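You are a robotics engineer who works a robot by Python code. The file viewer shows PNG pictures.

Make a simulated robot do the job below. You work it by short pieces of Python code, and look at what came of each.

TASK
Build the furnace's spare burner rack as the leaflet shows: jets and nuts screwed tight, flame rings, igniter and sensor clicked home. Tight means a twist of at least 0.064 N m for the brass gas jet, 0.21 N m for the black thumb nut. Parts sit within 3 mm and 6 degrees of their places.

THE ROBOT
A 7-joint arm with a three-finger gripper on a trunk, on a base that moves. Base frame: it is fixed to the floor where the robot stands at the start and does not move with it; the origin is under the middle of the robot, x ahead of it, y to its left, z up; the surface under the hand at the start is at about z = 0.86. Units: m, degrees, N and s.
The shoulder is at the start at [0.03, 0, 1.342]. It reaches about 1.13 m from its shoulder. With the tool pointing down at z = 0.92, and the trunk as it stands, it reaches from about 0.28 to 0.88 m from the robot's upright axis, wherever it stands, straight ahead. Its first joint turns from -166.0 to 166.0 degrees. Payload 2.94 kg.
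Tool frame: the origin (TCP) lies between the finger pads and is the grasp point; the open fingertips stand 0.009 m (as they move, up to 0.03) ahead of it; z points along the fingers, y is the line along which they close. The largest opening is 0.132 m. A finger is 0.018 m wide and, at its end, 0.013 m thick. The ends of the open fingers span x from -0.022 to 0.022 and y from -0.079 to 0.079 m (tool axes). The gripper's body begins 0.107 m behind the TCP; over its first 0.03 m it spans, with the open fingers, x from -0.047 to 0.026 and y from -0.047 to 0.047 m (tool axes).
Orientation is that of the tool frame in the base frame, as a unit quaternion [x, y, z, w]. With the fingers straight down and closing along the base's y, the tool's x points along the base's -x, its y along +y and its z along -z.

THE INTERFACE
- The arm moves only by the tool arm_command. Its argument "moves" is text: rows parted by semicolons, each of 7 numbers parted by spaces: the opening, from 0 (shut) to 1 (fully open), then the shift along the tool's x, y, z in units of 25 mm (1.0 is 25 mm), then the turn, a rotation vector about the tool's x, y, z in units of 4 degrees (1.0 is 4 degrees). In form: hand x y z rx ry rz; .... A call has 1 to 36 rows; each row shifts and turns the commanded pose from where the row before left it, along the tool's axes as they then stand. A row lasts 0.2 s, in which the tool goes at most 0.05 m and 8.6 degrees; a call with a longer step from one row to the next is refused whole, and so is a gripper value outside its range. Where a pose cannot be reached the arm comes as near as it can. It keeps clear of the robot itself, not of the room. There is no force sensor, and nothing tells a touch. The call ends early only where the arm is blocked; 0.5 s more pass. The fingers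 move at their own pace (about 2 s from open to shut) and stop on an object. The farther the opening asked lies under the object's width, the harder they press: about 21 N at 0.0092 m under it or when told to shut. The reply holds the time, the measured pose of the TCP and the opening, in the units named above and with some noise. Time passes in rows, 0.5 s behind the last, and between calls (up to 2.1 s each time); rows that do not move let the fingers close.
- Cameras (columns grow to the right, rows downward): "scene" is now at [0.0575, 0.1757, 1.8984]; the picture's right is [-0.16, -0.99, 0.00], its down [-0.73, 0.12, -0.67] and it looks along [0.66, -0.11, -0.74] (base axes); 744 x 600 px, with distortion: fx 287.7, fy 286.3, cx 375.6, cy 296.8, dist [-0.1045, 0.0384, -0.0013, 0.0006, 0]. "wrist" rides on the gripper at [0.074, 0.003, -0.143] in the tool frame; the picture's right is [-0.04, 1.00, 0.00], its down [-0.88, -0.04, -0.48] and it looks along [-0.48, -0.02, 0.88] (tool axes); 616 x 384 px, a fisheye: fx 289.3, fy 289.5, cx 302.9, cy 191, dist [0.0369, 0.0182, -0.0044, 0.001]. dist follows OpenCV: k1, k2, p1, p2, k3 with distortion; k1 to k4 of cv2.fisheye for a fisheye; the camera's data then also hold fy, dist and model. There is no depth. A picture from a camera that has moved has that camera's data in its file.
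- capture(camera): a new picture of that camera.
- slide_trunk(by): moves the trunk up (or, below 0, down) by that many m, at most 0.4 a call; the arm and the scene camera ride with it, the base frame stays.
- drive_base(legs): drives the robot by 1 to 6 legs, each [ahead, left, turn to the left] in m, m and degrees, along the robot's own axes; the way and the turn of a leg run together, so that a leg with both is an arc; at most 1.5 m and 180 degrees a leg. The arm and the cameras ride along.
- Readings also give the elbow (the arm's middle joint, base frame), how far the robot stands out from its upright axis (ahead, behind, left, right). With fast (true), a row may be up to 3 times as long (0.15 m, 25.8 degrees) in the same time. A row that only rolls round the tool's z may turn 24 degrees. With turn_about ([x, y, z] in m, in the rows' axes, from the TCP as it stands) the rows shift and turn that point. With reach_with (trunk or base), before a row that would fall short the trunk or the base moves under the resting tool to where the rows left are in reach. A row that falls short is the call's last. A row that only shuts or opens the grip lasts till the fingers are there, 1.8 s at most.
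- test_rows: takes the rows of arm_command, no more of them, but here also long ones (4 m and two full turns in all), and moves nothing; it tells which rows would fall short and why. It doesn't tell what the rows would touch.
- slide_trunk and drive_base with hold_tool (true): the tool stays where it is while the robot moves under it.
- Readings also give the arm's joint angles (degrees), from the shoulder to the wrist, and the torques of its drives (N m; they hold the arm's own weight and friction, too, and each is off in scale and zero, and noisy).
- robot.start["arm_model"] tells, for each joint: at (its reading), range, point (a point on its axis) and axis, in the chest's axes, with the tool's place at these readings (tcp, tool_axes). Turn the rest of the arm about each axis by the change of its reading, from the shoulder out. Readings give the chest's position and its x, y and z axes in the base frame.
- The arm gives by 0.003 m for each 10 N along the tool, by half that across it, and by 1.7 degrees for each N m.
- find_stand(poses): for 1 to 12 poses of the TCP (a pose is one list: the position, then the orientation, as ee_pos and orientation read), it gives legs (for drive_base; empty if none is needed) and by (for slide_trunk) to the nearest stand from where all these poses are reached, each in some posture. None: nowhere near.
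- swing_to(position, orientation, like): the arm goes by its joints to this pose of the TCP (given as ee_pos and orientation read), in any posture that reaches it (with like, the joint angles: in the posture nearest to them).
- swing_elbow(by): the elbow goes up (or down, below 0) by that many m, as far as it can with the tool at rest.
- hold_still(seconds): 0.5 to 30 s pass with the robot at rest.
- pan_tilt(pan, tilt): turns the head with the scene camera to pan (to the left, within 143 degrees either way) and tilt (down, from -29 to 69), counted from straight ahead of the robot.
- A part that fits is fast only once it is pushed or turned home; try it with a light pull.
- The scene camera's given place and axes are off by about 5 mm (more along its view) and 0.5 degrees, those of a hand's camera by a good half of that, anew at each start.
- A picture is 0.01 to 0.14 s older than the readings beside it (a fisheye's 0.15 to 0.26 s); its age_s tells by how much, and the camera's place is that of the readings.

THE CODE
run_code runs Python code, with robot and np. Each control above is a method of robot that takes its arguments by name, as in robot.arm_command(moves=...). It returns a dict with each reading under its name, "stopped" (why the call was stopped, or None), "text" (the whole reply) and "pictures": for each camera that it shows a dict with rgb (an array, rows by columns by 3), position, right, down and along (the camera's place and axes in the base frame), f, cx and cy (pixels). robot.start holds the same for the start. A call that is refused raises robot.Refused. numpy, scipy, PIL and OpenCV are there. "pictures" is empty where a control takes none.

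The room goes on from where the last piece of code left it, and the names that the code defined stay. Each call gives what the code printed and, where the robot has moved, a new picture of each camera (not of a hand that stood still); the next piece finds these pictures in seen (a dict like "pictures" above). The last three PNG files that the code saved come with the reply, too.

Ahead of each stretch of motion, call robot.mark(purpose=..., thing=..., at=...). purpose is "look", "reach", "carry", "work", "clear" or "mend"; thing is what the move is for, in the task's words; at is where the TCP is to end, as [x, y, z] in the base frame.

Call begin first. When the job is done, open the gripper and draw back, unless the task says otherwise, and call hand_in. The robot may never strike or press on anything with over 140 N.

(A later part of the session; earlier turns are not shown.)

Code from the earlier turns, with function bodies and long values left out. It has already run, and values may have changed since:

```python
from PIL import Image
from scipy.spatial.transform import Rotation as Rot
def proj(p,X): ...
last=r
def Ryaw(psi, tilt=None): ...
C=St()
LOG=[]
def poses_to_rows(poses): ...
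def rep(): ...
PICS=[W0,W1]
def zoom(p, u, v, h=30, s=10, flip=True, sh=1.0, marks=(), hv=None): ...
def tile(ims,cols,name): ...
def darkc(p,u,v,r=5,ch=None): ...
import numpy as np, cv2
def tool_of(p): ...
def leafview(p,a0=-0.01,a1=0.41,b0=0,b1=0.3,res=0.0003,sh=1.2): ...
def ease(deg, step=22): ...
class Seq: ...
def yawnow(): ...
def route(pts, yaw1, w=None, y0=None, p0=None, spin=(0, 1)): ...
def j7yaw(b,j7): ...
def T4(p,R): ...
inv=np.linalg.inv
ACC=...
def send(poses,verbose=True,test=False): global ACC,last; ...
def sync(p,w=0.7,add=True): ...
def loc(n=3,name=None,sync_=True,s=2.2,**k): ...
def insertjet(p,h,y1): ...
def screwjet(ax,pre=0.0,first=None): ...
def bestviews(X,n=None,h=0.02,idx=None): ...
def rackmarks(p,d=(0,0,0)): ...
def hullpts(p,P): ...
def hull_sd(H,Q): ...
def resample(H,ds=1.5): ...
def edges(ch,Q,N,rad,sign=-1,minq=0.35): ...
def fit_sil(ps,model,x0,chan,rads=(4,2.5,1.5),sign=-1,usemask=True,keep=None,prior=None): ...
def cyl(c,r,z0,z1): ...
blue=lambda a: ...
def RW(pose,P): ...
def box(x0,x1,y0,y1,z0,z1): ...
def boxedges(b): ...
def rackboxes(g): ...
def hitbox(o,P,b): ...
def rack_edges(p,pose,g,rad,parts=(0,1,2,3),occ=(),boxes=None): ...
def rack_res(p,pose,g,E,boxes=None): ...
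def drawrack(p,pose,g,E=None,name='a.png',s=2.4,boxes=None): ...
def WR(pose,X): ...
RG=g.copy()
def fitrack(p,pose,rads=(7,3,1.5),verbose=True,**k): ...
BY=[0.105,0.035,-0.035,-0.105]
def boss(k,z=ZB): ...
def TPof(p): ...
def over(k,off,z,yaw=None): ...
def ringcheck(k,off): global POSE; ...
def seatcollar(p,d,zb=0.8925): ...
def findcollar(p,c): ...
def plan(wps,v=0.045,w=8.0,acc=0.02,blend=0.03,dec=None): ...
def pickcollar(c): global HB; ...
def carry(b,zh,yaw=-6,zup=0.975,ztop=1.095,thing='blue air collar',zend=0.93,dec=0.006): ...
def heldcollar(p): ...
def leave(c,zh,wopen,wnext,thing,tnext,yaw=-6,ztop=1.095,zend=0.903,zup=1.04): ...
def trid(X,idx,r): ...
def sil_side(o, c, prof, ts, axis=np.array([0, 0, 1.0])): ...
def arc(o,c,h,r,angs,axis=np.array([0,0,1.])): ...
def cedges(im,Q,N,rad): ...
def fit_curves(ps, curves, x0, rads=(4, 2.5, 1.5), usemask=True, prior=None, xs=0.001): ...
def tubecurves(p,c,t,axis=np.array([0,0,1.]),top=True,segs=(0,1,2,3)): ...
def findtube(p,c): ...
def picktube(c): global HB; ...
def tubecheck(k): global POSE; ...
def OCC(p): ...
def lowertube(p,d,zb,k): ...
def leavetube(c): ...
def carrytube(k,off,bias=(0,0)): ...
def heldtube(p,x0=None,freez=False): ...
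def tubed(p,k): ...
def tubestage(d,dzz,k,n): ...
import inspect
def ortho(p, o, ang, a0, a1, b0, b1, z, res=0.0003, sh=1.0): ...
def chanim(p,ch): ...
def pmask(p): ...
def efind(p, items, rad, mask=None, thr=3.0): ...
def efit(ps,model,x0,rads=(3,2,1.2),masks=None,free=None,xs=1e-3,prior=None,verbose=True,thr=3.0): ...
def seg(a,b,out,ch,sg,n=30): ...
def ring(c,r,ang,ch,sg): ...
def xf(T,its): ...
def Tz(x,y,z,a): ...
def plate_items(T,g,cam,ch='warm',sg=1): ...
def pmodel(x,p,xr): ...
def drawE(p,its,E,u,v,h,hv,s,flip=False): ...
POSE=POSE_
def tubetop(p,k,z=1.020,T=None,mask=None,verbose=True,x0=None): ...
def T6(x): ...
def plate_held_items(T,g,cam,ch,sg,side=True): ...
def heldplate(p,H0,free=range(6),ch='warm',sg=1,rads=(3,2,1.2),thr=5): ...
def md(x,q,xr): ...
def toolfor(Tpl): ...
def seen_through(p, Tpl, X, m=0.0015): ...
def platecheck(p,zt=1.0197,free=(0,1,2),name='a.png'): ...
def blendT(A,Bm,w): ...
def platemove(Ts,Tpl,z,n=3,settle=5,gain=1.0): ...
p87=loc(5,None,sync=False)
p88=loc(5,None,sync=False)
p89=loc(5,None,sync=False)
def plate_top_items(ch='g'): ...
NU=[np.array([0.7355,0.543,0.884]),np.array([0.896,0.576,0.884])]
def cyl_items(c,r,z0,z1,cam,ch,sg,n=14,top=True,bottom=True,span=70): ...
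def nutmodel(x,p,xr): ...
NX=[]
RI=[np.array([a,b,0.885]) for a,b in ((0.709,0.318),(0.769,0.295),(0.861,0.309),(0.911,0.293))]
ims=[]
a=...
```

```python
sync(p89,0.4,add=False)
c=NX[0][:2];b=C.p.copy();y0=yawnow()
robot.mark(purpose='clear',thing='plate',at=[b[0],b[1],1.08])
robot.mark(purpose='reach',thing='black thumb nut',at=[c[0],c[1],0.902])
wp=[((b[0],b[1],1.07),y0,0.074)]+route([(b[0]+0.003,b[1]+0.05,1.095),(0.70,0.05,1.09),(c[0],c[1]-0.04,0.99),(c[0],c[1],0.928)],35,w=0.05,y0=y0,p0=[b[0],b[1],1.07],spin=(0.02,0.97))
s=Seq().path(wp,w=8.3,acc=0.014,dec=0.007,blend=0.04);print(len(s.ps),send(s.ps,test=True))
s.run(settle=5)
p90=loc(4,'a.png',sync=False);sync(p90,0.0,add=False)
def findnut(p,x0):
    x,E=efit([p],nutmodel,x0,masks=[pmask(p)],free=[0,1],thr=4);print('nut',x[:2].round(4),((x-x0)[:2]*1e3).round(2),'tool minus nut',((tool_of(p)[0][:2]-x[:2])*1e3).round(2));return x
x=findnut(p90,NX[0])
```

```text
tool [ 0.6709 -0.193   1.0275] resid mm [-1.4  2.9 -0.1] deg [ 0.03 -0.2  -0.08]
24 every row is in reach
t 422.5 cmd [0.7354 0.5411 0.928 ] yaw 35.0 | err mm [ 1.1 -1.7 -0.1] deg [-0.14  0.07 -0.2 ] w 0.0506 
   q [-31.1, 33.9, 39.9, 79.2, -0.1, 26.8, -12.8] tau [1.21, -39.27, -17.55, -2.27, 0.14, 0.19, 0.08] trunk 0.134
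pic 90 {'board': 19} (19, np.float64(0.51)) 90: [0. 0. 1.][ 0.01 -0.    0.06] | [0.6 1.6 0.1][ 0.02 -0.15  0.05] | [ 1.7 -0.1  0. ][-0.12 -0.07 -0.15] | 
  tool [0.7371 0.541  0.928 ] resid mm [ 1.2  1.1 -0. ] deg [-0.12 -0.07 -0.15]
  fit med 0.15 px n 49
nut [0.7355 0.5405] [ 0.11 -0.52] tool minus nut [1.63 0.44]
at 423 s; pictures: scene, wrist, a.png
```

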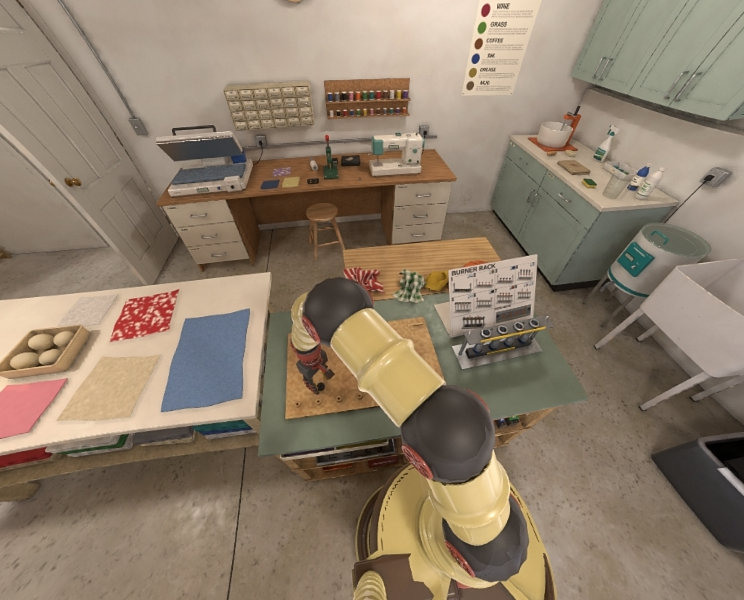

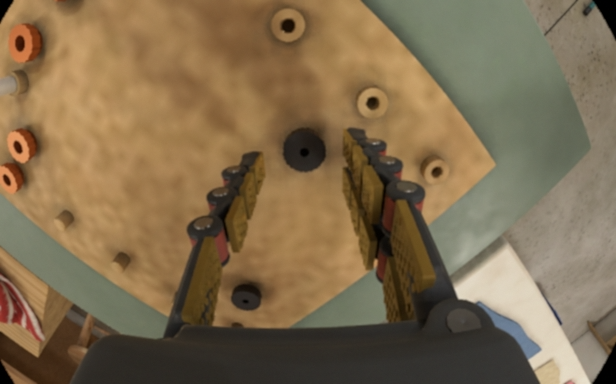

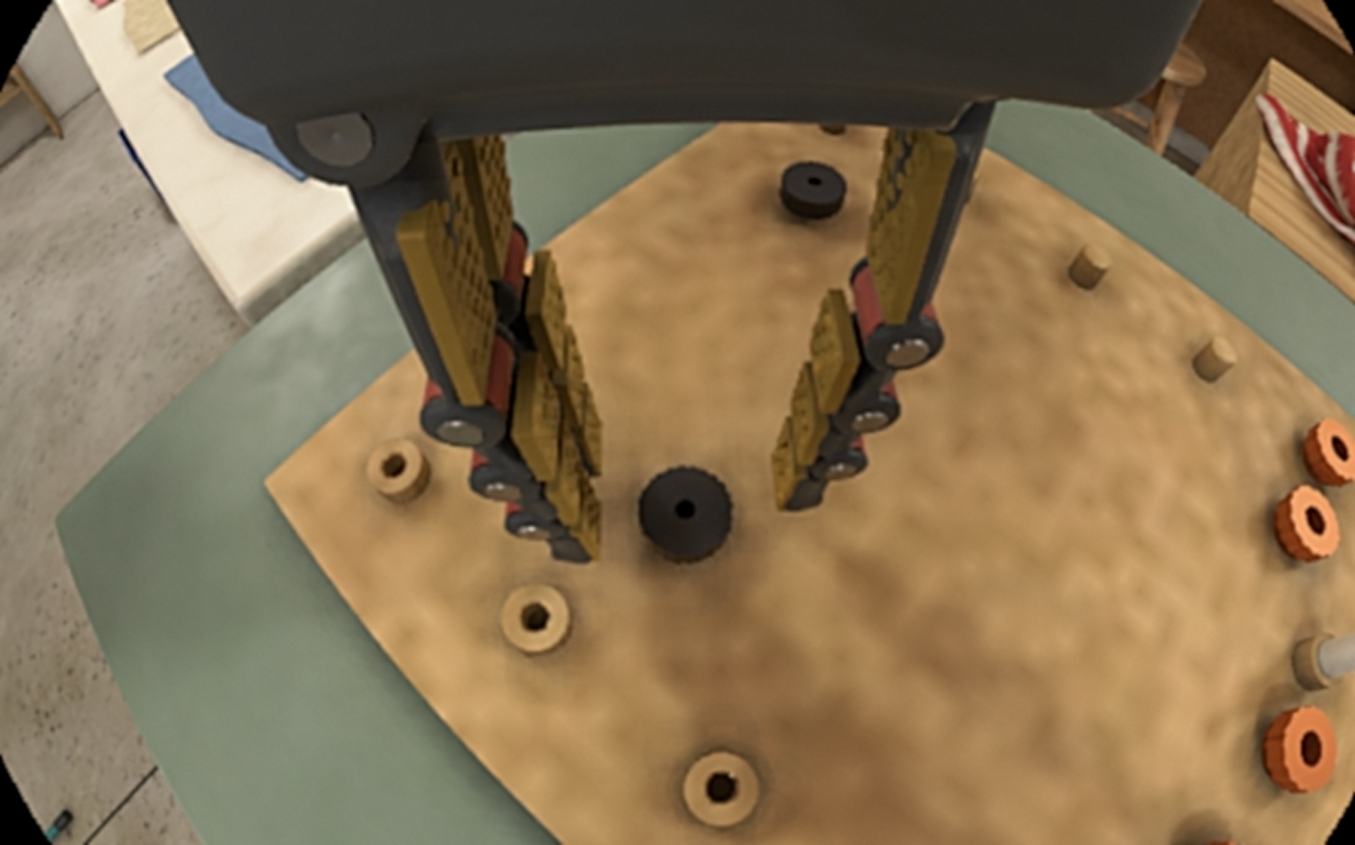

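```python
def heldnut(p,x0=(0,0,0.0175)):
    Tp=TPof(p);Tp['rgb']=p['rgb']
    def md(x,q,xr):
        # top face at tool z=x[2]
        return [tuple(ring((x[0],x[1],x[2]),0.0028,np.arange(0,360,24),'g',1)),
                tuple(ring((x[0],x[1],x[2]),0.0145,180+np.linspace(-45,45,16),'rb',1)),
                tuple(ring((x[0],x[1],x[2]+0.0103),0.0145,np.linspace(-45,45,16),'rb',1))]
    x,E=efit([Tp],md,x0,rads=(4,2,1.2),free=[0,1],thr=4);print('held nut mm',(x*1e3).round(2))
    return x,drawE(Tp,md(x,Tp,x),E[0],303,170,45,45,9,flip=True)
def picknut(p,c,thing='black thumb nut',zg=0.9026,wn=0.042,wc=0.016):
    sync(p,0.5,add=True);y=yawnow()
    robot.mark(purpose='reach',thing=thing,at=[c[0],c[1],zg])
    Seq().path([((c[0],c[1],0.916),y,wn),((c[0],c[1],zg),y,wn)],v=0.015,acc=0.008,dec=0.004,blend=0.004).add(1).grip(0.031).grip(wc).run(settle=2)
picknut(p90,x[:2])
p91=loc(4,None,sync=False);sync(p91,0.0,add=False)
hn,a=heldnut(p91,(0,0,tool_of(p91)[0][2]-0.8844));tile([a],1,'a.png')
```

```text
tool [0.7371 0.541  0.928 ] resid mm [1.1 1.  0. ] deg [-0.12 -0.07 -0.14]
t 425.2 cmd [0.7355 0.5405 0.9026] yaw 35.0 | err mm [-1.4  0.6  0.7] deg [ 0.07  0.14 -0.19] w 0.0289 
   q [-31.1, 36.5, 40.5, 77.7, 0.6, 24.9, -13.4] tau [0.19, -37.77, -16.7, -2.71, 0.11, 0.29, 0.25] trunk 0.134
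pic 91 {'board': 7} (7, np.float64(0.19)) 91: [-0.2 -1.4  0.8][-0.05 -0.01  0.03] | [ 0.1 -0.6 -0.1][ 0.   -0.03 -0.06] | [-1.3 -0.   0.6][ 0.08  0.11 -0.25] | 
  tool [0.7342 0.5405 0.9032] resid mm [-0.7  0.5  0.6] deg [ 0.08  0.11 -0.25]
  fit med 0.18 px n 36
held nut mm [-1.33  0.31 18.82]
at 425 s; pictures: scene, wrist, a.png
```

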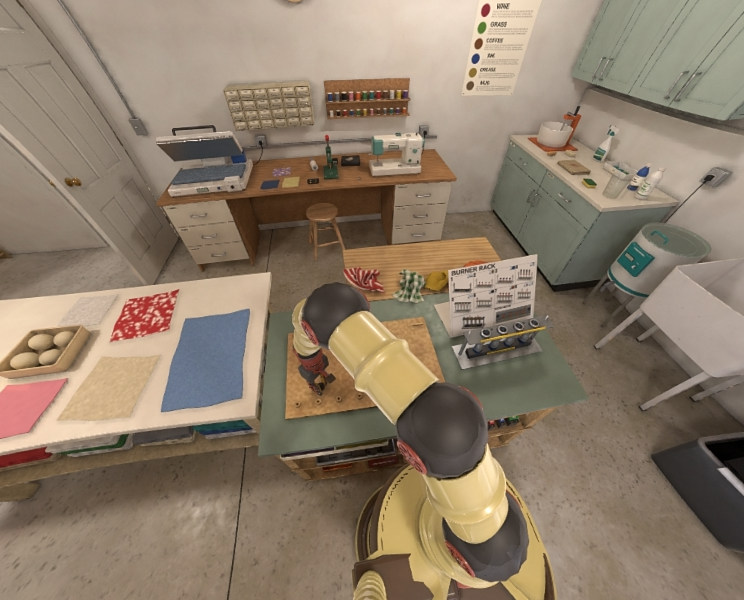

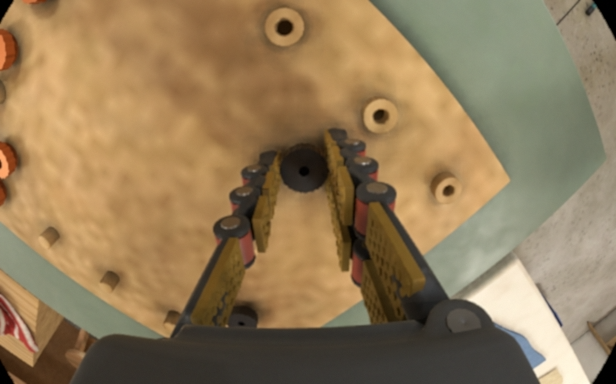

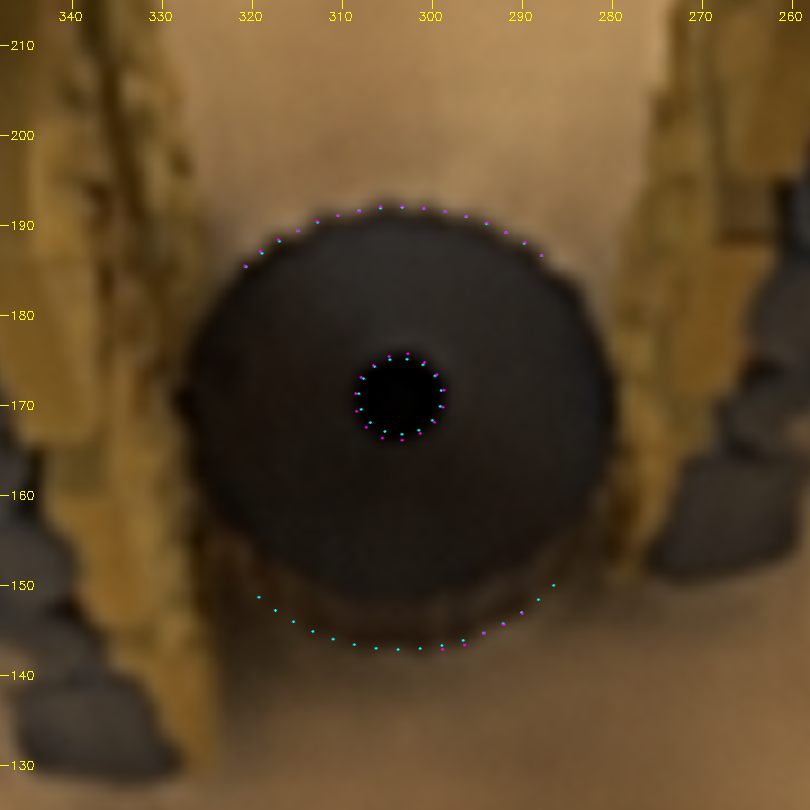

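```python
def stud(side,z=1.0295): return RW(POSE,np.array([[0.012,0.1675*side,z]]))[0]
b=stud(1);y1=j7yaw(b,-163);print(b,y1)
t=b-Ryaw(y1)@np.array([hn[0],hn[1],0])
robot.mark(purpose='carry',thing='black thumb nut',at=[t[0],t[1],1.045])
wp=route([(C.p[0],C.p[1],0.95),(0.715,0.25,1.06),(t[0],t[1]+0.06,1.088),(t[0],t[1],1.088),(t[0],t[1],1.072)],y1,spin=(0.05,0.93))
s=Seq().path(wp,w=8.3,acc=0.012,dec=0.005,blend=0.04);print(len(s.ps),send(s.ps,test=True))
s.run(settle=6)
p92=loc(5,'a.png',sync=False);sync(p92,0.0,add=False)
hn,a=heldnut(p92,hn);tile([a],1,'b.png')
```

```text
[ 0.70143716 -0.02754387  1.0295    ] 128.55211226204506
21 every row is in reach
t 431.3 cmd [ 0.7025 -0.0284  1.072 ] yaw 128.6 | err mm [-1.9 -1.4  2.2] deg [-0.15 -0.05  0.01] w 0.0289 
   q [25.8, 24.7, 33.1, 81.0, 0.1, 40.8, -163.5] tau [0.72, -38.17, -19.81, -4.8, 0.07, 0.13, 0.16] trunk 0.134
pic 92 {'board': 26, 'leaf': 1} (27, np.float64(0.19)) 92: [-0.  -4.4  0.2][0.01 0.09 0.06] | [ 1.3 -1.2 -0.8][ 0.17 -0.04 -0.07] | [-0.7 -2.6  1.4][ 0.02 -0.09 -0.06] | 
  tool [ 0.7019 -0.031   1.0734] resid mm [-0.7 -2.6  1.4] deg [ 0.02 -0.09 -0.06]
  fit med 0.20 px n 15
held nut mm [-1.53  0.25 18.82]
at 431 s; pictures: scene, wrist, a.png, b.png
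```

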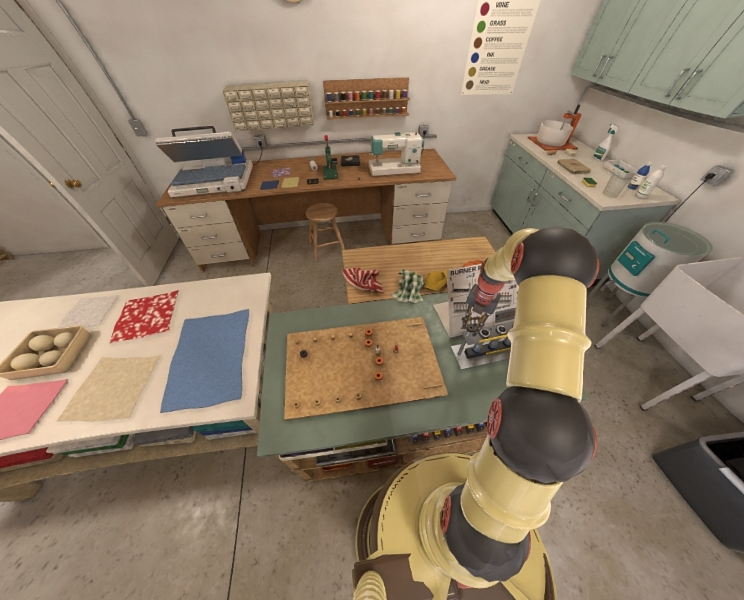

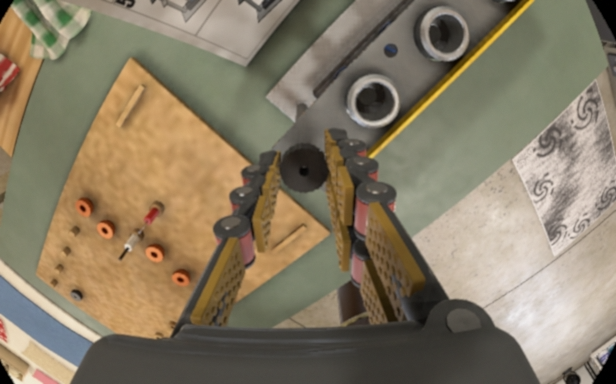

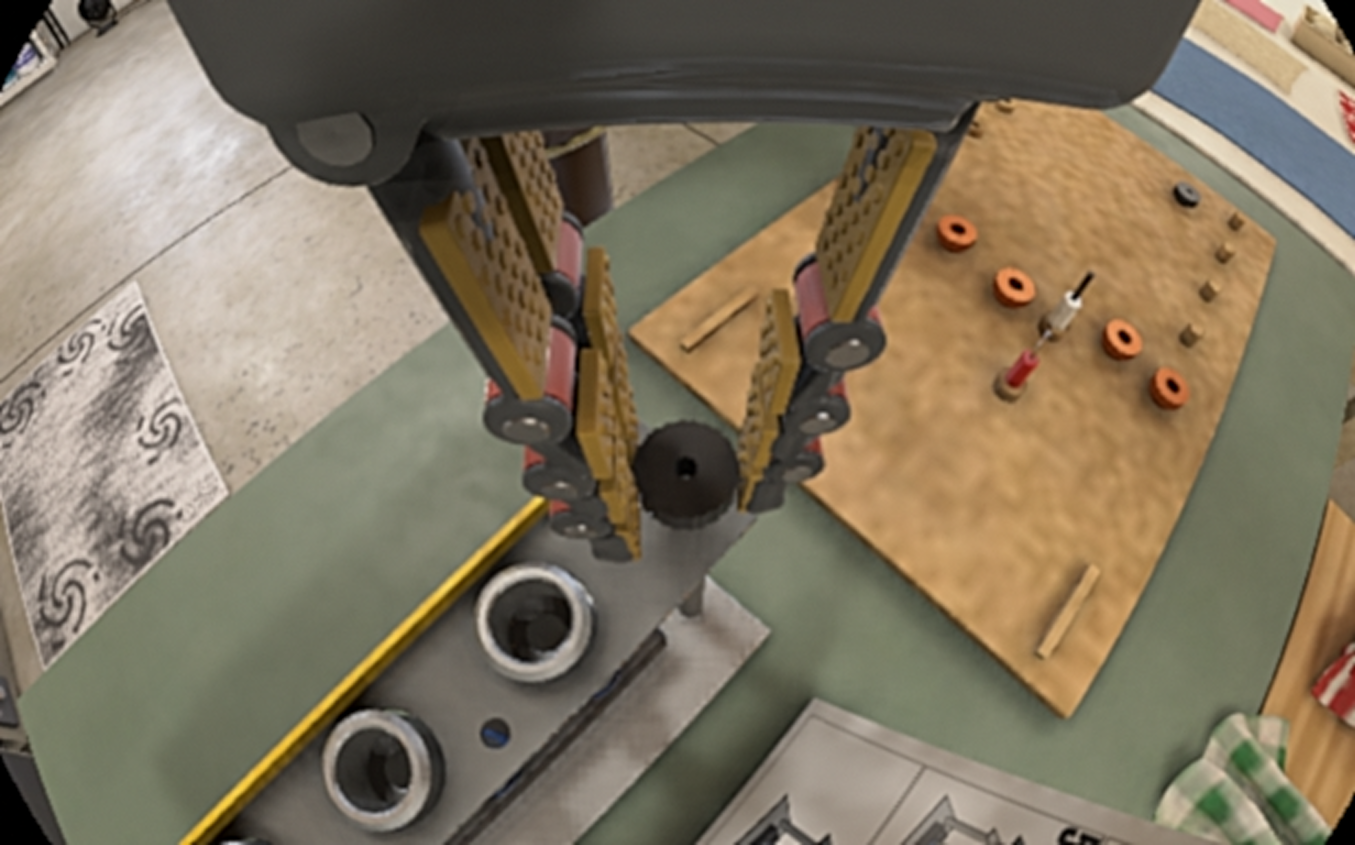

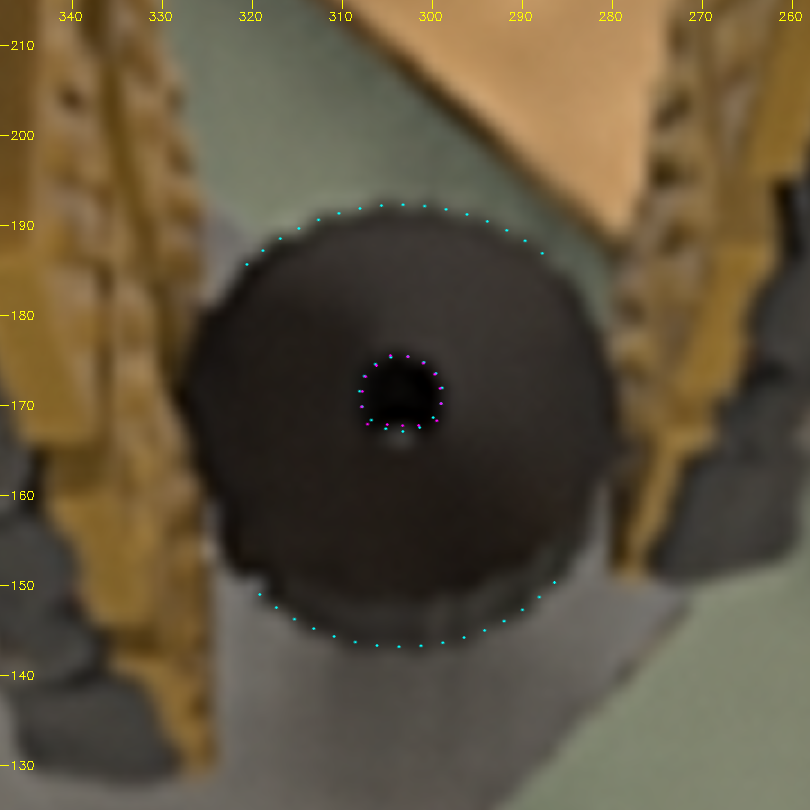

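```python
def OCC2(): return [(-.019,.019,y-.019,y+.019,.894,1.02) for y in BY]+[(-.030,.030,-.184,.184,1.005,1.010),(-.030,-.025,-.141,.141,1.005,1.018)]
p=p92
P2,E=fitrack(p,POSE,rads=(3,1.5),occ=OCC2()+[OCC(p)[-1][:4]+(1.03,1.08)])
print('stud from base fit',(RW(P2,np.array([[0.012,0.1675,1.0295]]))[0]-stud(1))*1e3)
for z in (1.0197,1.0192):
    for k in (0,1): tubetop(p,k,z,mask=pmask(p))
drawrack(p,P2,RG,E,'a.png')
Tr=Tz(POSE[0],POSE[1],0,POSE[2])
tile([ortho(p,POSE[:2],np.degrees(POSE[2])+90,0.0,0.21,-0.05,0.05,1.0087,res=0.00015)],1,'b.png')
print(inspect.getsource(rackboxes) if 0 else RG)
```

```text
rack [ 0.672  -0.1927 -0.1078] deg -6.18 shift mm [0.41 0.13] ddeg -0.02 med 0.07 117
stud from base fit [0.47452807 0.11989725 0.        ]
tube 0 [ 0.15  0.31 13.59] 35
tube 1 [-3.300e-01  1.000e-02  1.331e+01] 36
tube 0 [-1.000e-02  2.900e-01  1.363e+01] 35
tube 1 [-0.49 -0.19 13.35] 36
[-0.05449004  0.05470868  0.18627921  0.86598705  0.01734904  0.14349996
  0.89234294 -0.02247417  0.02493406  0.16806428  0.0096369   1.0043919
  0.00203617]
at 431 s; pictures: a.png, b.png
```

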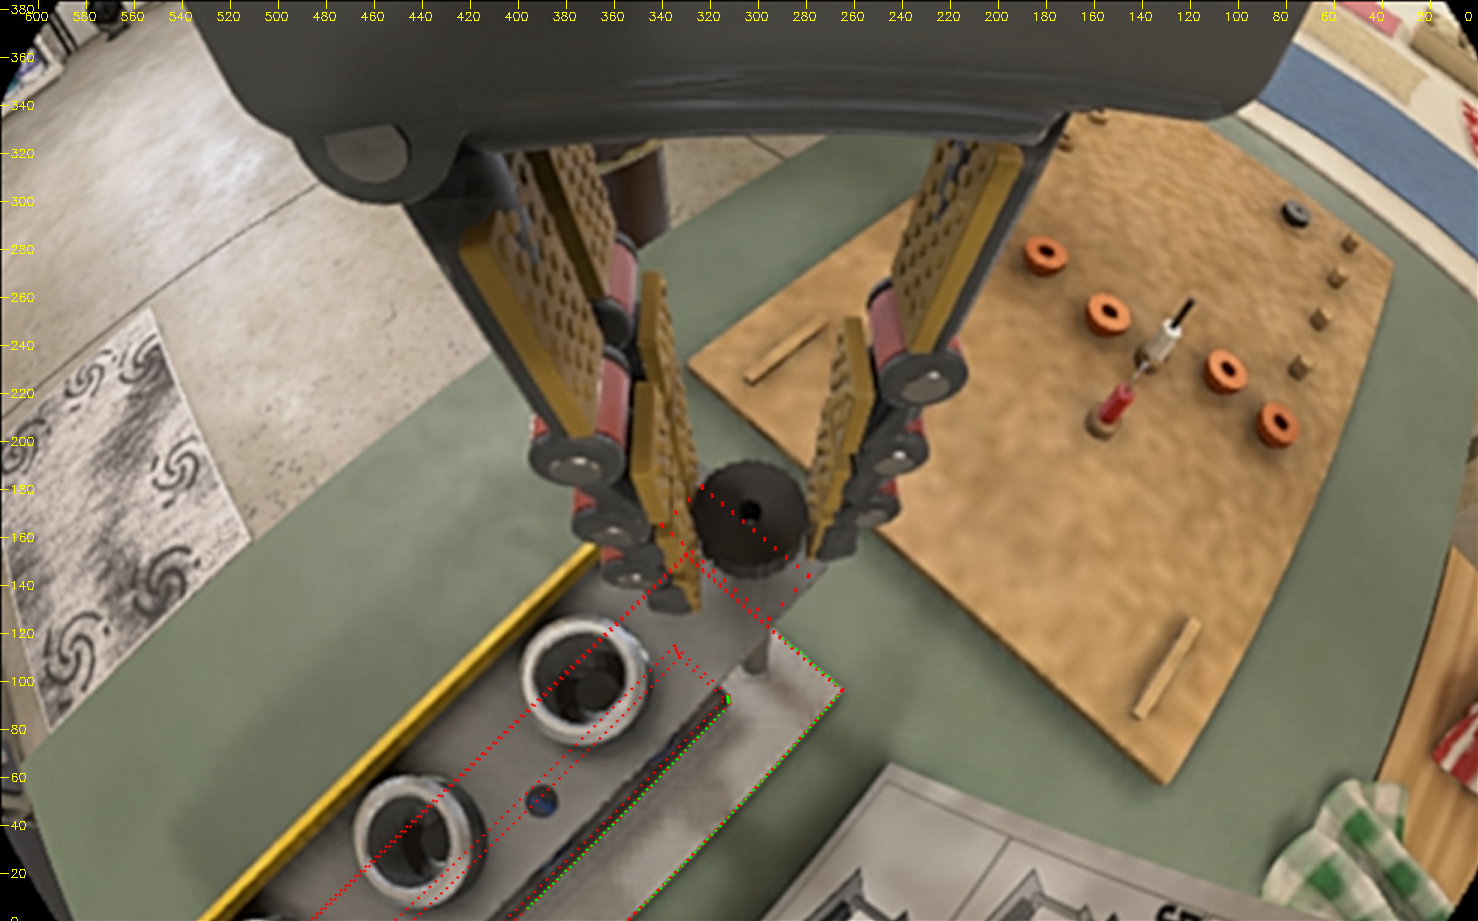

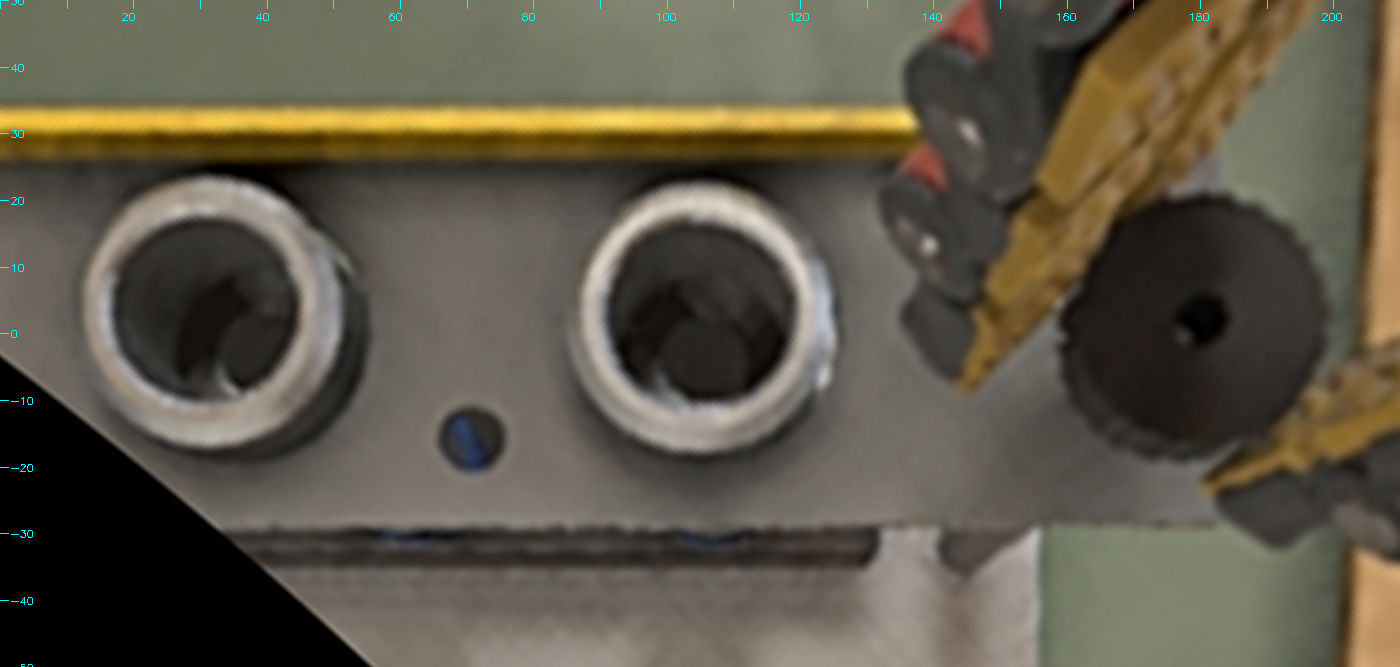

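```python
hn=np.array([-0.0014,0.00028,0.0188])
def partpos(p,off):
    t,R_=tool_of(p);return t+R_@np.array(off)
def nutcheck(p,side,ks=None):
    ks=ks or ((0,1) if side>0 else (3,2))
    d=[]
    for k in ks: d.append(tubetop(p,k,1.0194,mask=pmask(p))[:2])
    e=0.5*(0.7*d[0]+0.3*d[1]);b=RW(POSE,np.array([[0.012+e[0],0.1675*side+e[1],1.0295]]))[0]
    n=partpos(p,[hn[0],hn[1],hn[2]+0.0146]);print('nut bottom',n.round(4),'minus stud tip mm',((n-b)*1e3).round(2));return b,n
b,n=nutcheck(p92,1);b[:2]+=[0.0002,0.0001]
def nudge(d,z,n=3,settle=5,gain=1.0):
    s=Seq();p0=s.p.copy()
    for k in range(1,n+1):
        f=k/n;s.p=p0+np.array([d[0]*gain*min(1,f*1.5),d[1]*gain*min(1,f*1.5),z*f]);s.add()
    s.run(settle=settle)
nudge(b-n,1.0330-n[2],gain=0.8)
p93=loc(5,None,sync=False);b,n=nutcheck(p93,1)
```

```text
tube 0 [ 0.06  0.3  13.61] 35
tube 1 [-0.43 -0.11 13.33] 36
nut bottom [ 0.7008 -0.03    1.04  ] minus stud tip mm [-0.58 -2.59 10.51]
t 433.0 cmd [ 0.7031 -0.0262  1.065 ] yaw 128.6 | err mm [-1.2 -0.2  1.6] deg [-0.1  -0.21  0.01] w 0.0289 
   q [25.6, 25.2, 33.4, 80.9, 0.2, 40.1, -163.3] tau [0.9, -37.95, -19.68, -4.86, 0.07, 0.24, 0.17] trunk 0.134
pic 93 {'board': 26} (26, np.float64(0.22)) 93: [ 1.2 -1.7  1.1][ 0.   -0.01  0.1 ] | [ 0.5  0.4 -1.2][ 0.17  0.03 -0.08] | [-0.8  0.2  0.4][ 0.07 -0.17 -0.07] | 
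tube 0 [ 0.33  0.17 13.66] 35
tube 1 [-0.35  0.43 13.29] 36
nut bottom [ 0.7014 -0.0251  1.032 ] minus stud tip mm [-0.14  2.34  2.48]
at 433 s; pictures: scene, wrist
```

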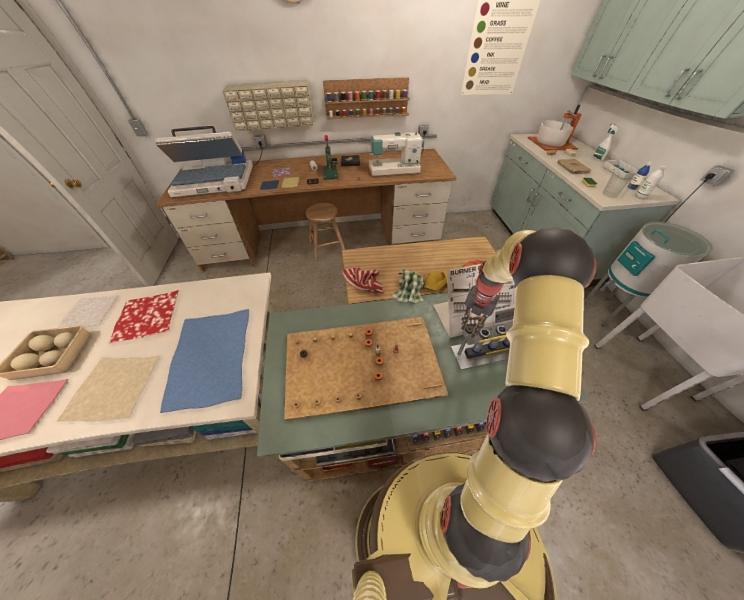

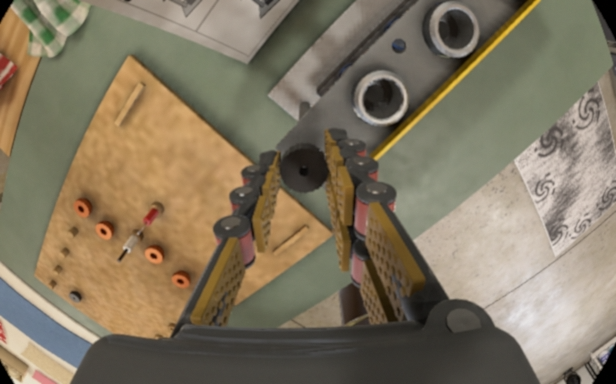

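```python
nudge(b-n+np.array([0.0002,0.0001,0]),-0.001,n=2,gain=0.9)
p94=loc(5,None,sync=False);b,n=nutcheck(p94,1)
```

```text
t 434.5 cmd [ 0.7034 -0.0283  1.064 ] yaw 128.6 | err mm [-1.2 -1.4 -0.3] deg [-0.1  -0.21  0.01] w 0.0289 
   q [25.8, 25.5, 33.4, 80.6, 0.2, 40.2, -163.6] tau [0.67, -38.1, -18.95, -4.82, 0.14, 0.28, 0.14] trunk 0.134
pic 94 {'board': 26, 'leaf': 1} (27, np.float64(0.2)) 94: [ 0.5 -0.9 -0.2][-0.1   0.06  0.09] | [0.1 0.1 1. ][ 0.15  0.1  -0.06] | [-1.1 -1.3  0.7][ 0.05 -0.11 -0.05] | 
tube 0 [ 0.08  0.06 13.8 ] 36
tube 1 [-3.000e-01 -1.000e-02  1.335e+01] 34
nut bottom [ 0.7013 -0.0286  1.0313] minus stud tip mm [-0.12 -1.13  1.78]
at 435 s; pictures: scene, wrist
```

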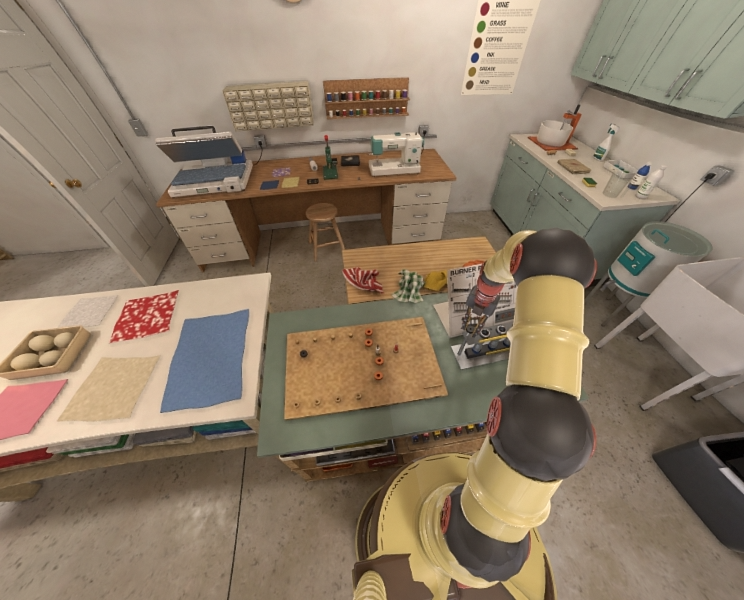

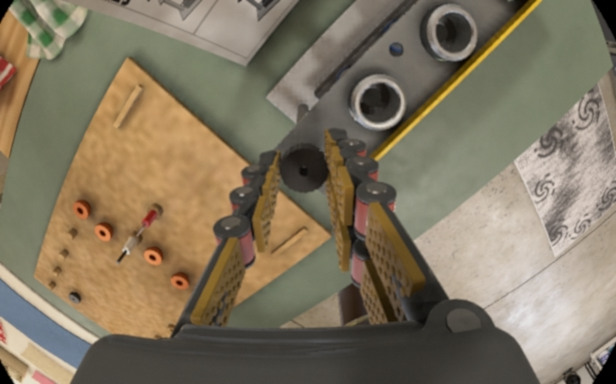

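```python
s=Seq();s.p=s.p+np.array([-0.0001,0.0002,0]);s.dz(-0.002,3).dz(-0.006,4).run(settle=3)
p95=loc(5,None,sync=False);b,n=nutcheck(p95,1)
x,a=heldnut(p95,hn);tile([a],1,'a.png')
```

```text
t 436.6 cmd [ 0.7033 -0.0281  1.056 ] yaw 128.6 | err mm [-0.   0.8  0.5] deg [-0.1  -0.21  0.01] w 0.0289 
   q [25.7, 26.2, 33.7, 80.4, 0.2, 39.4, -163.4] tau [0.98, -38.28, -19.37, -4.85, 0.0, 0.26, 0.17] trunk 0.134
pic 95 {'board': 24} (24, np.float64(0.21)) 95: [-0.  -2.1  0.3][0.   0.01 0.08] | [-0.5 -0.4 -1.1][ 0.15  0.06 -0.1 ] | [-0.5  0.3 -0.6][ 0.05 -0.15 -0.09] | 
tube 0 [1.000e-02 4.700e-01 1.366e+01] 34
tube 1 [-0.72  0.42 13.32] 36
nut bottom [ 0.7018 -0.0268  1.022 ] minus stud tip mm [ 0.48  0.54 -7.49]
  fit med 0.30 px n 10
held nut mm [-1.52  0.19 18.8 ]
at 437 s; pictures: scene, wrist, a.png
```

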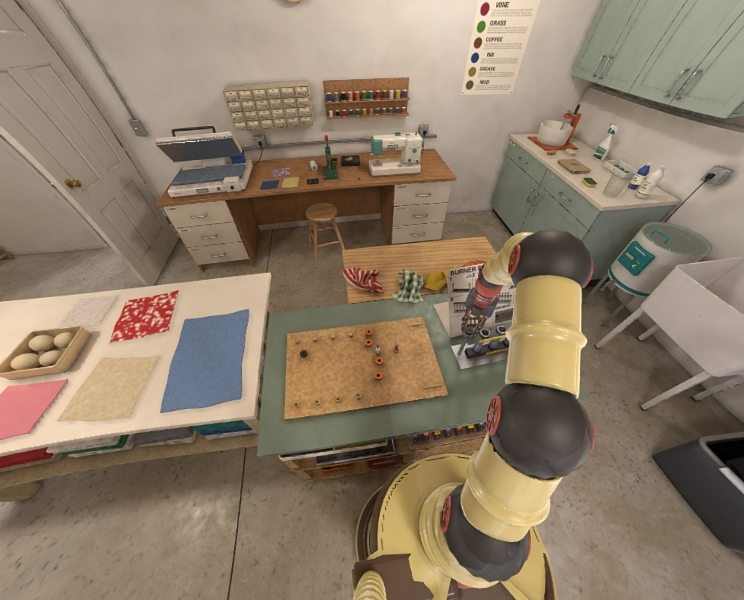

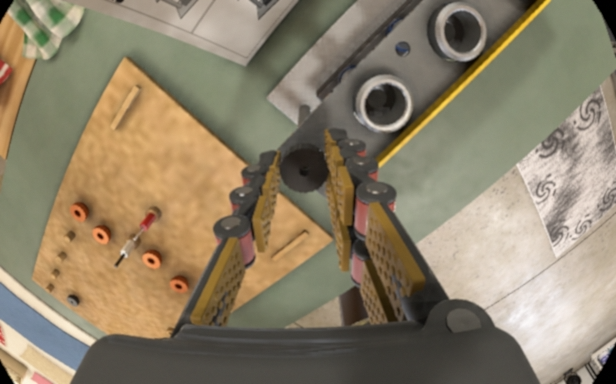

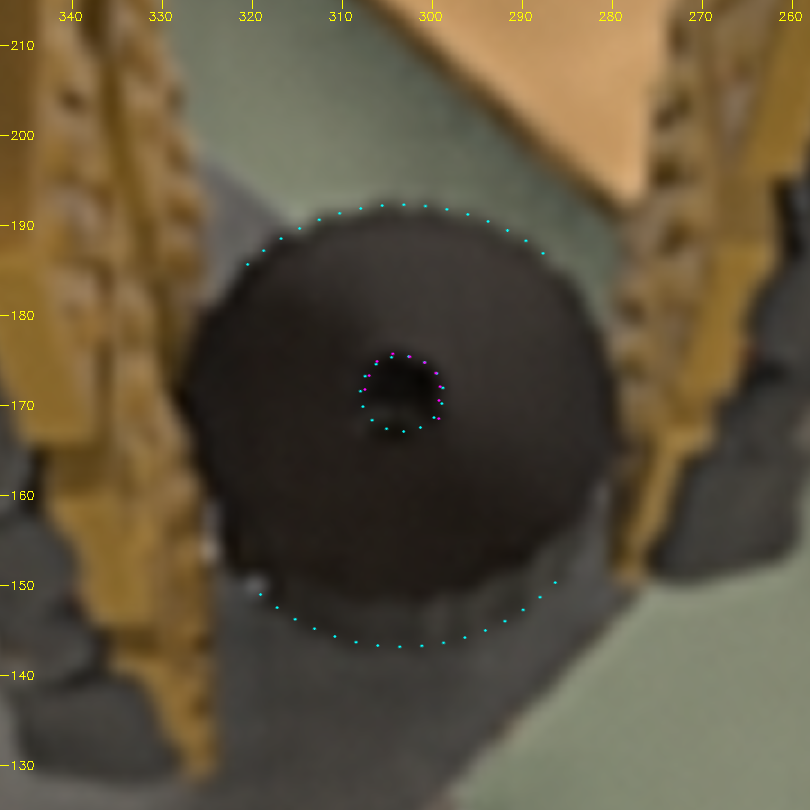

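```python
s=Seq();s.p=s.p+np.array([-0.0003,-0.0002,0]);s.dz(-0.0095,6).run(settle=3)
p96=loc(5,None,sync=False);b,n=nutcheck(p96,1)
x,a=heldnut(p96,hn);tile([a],1,'a.png')
```

```text
t 438.5 cmd [ 0.703  -0.0283  1.0465] yaw 128.6 | err mm [-1.1  1.  -0.2] deg [-0.15 -0.05  0.01] w 0.0289 
   q [25.7, 26.8, 34.1, 80.3, 0.0, 38.4, -163.4] tau [1.33, -38.15, -18.51, -4.41, 0.06, 0.75, 0.21] trunk 0.134
pic 96 {'board': 24} (24, np.float64(0.18)) 96: [ 0.4 -0.6 -0.1][0.   0.03 0.09] | [-0.  -0.4 -0.8][ 0.12 -0.03 -0.08] | [-1.1  0.6 -1. ][-0.03 -0.09 -0.07] | 
tube 0 [-0.4   0.51 13.73] 36
tube 1 [-1.05  0.53 13.35] 35
nut bottom [ 0.7009 -0.0268  1.0121] minus stud tip mm [ -0.31   0.49 -17.41]
  fit med 0.00 px n 2
held nut mm [-2.46  0.46 18.8 ]
at 439 s; pictures: scene, wrist, a.png
```

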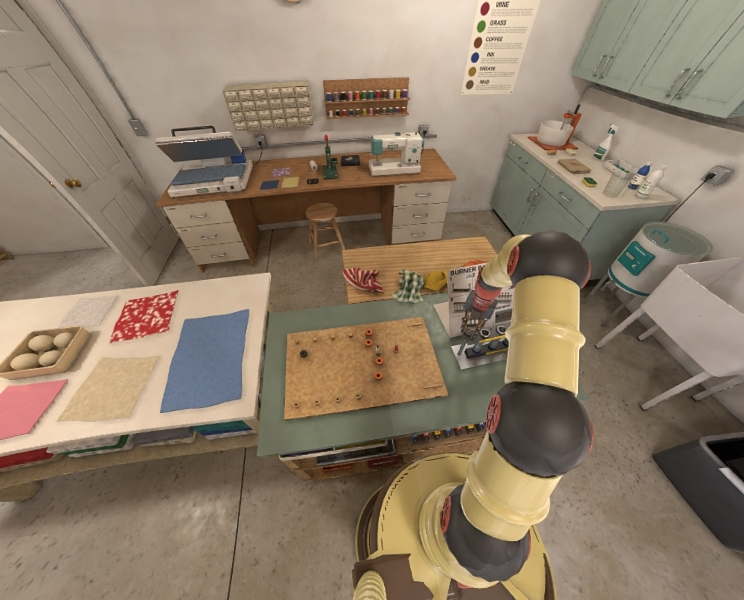

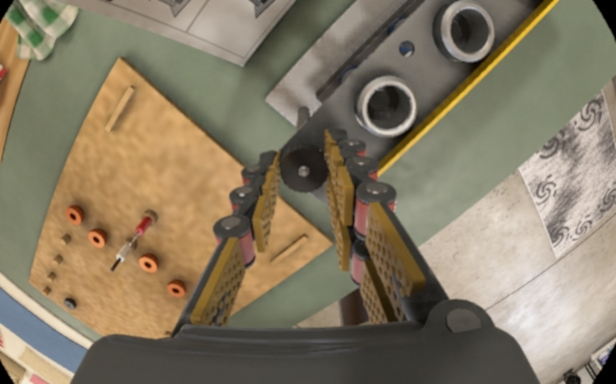

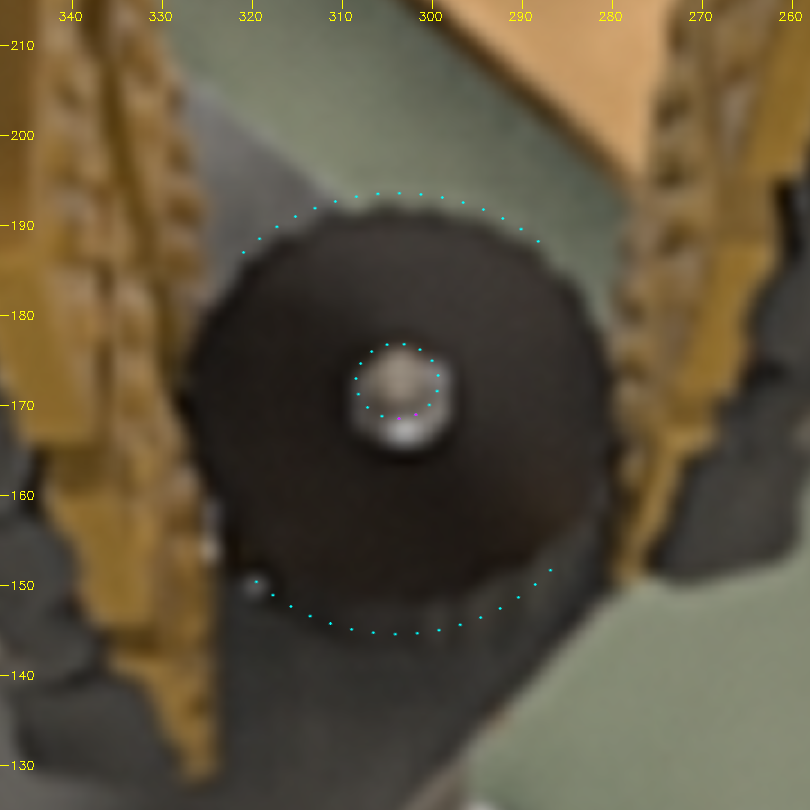

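```python
def sendfast(poses,verbose=True):
    global last,ACC
    for i in range(0,len(poses),36):
        ch=poses[i:i+36]
        r=robot.arm_command(moves='; '.join(poses_to_rows(ch)),fast=True)
        ACC=ACC@inv(T4(C.p,C.R))@T4(ch[-1][0],ch[-1][1])
        C.p,C.R,C.g=ch[-1][0].copy(),ch[-1][1].copy(),ch[-1][2];last=r
        LOG.append((C.p.copy(),C.R.copy(),C.g,{k_:v for k_,v in r.items() if k_!='pictures'}))
        if r['stopped']: print('STOPPED',r['stopped'],r['text']);raise RuntimeError('stopped')
    if verbose: rep()
def eccroll(s,deg,off,feed=0.001,step=21):
    o=np.array([off[0],off[1],0.0]);R0=s.R.copy();c=s.p+R0@o
    for a in ease(deg,step):
        s.R=R0@Rot.from_euler('z',a,degrees=True).as_matrix();s.p=c-s.R@o-np.array([0,0,feed*a/360]);s.add()
    return s
robot.mark(purpose='work',thing='black thumb nut',at=[b[0],b[1],1.042])
Seq().dz(-0.002,2).run(settle=2)
p97=loc(5,None,sync=False);b,n=nutcheck(p97,1)
Image.fromarray(zoom(p97,303,170,45,9)).save('a.png')
```

```text
t 439.4 cmd [ 0.703  -0.0283  1.0445] yaw 128.6 | err mm [-1.2  1.   1.7] deg [-0.15 -0.05  0.01] w 0.0289 
   q [25.8, 27.0, 34.1, 80.1, 0.1, 38.5, -163.5] tau [1.99, -34.98, -17.35, -3.45, -0.11, 0.59, 0.17] trunk 0.134
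pic 97 {'board': 25} (25, np.float64(0.18)) 97: [ 0.5 -0.7  0.1][-0.01  0.04  0.07] | [ 0.1 -0.4 -0.6][ 0.13 -0.04 -0.07] | [-1.1  0.5  1.2][-0.02 -0.1  -0.07] | 
tube 0 [-0.39  0.44 13.74] 36
tube 1 [-1.05  0.39 13.37] 35
nut bottom [ 0.7009 -0.0268  1.0122] minus stud tip mm [ -0.27   0.47 -17.26]
at 439 s; pictures: scene, wrist, a.png
```

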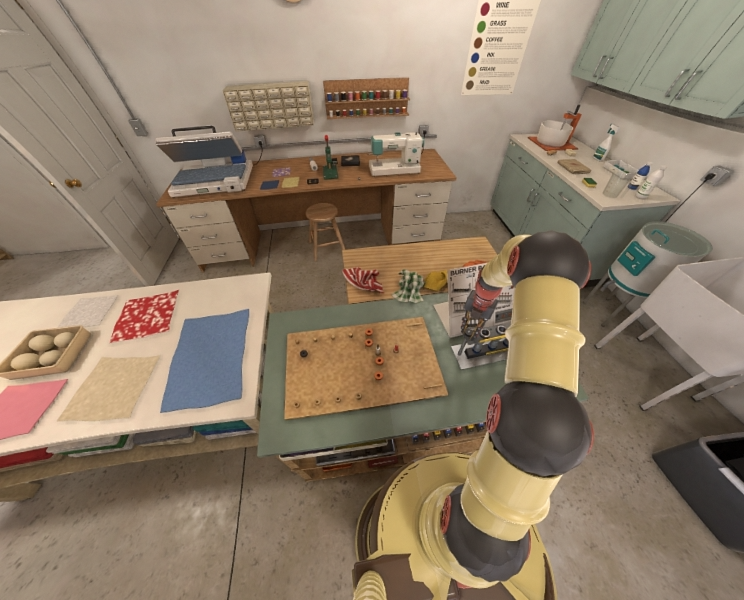

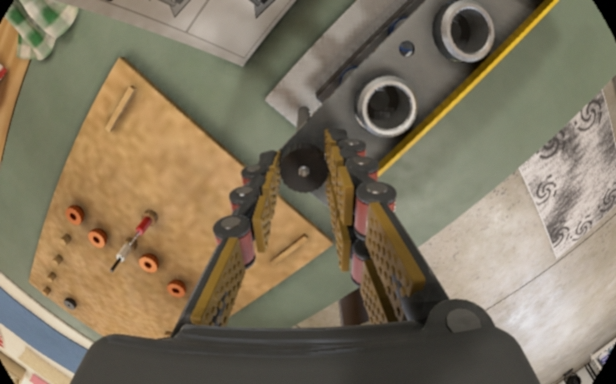

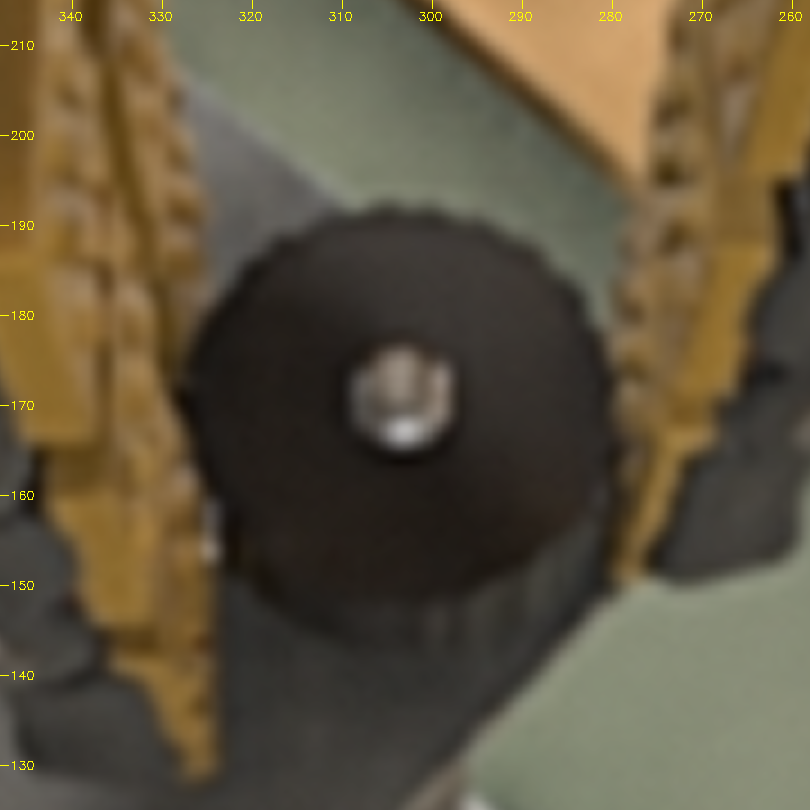

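```python
AX=(C.p+C.R@np.array([hn[0],hn[1],0]))[:2];print(AX)
s=eccroll(Seq(),330,hn,feed=0.0006);sendfast(s.ps+[s.ps[-1]]*2)
p98=loc(5,None,sync=False);b,n=nutcheck(p98,1)
P2,E=fitrack(p98,POSE,rads=(3,1.5),occ=OCC2()+[OCC(p98)[-1][:4]+(1.0,1.08)])
Image.fromarray(zoom(p98,303,170,45,9)).save('a.png')
```

```text
[ 0.70195621 -0.02733879]
t 443.5 cmd [ 0.7034 -0.0276  1.0439] yaw 158.6 | err mm [-1.6 -0.3  1.2] deg [-0.13 -0.09 -0.23] w 0.0289 
   q [25.6, 27.0, 34.0, 80.2, -0.1, 38.5, 167.0] tau [-1.66, -35.8, -17.61, -2.97, 0.4, 0.88, 0.19] trunk 0.134
pic 98 {'board': 68} (68, np.float64(0.19)) 98: [-0.1 -1.6  0.7][-0.03  0.08  0.2 ] | [ 0.2  0.6 -0.7][0.17 0.09 0.02] | [-1.3  0.3  0.5][ 0.03 -0.   -0.21] | 
tube 0 [-0.07  0.49 13.38] 29
tube 1 [-0.97  0.35 13.21] 36
nut bottom [ 0.7006 -0.0271  1.011 ] minus stud tip mm [ -0.64   0.25 -18.5 ]
rack [ 0.6716 -0.1918 -0.1068] deg -6.12 shift mm [0.02 1.  ] ddeg 0.04 med 0.11 244
at 444 s; pictures: scene, wrist, a.png
```

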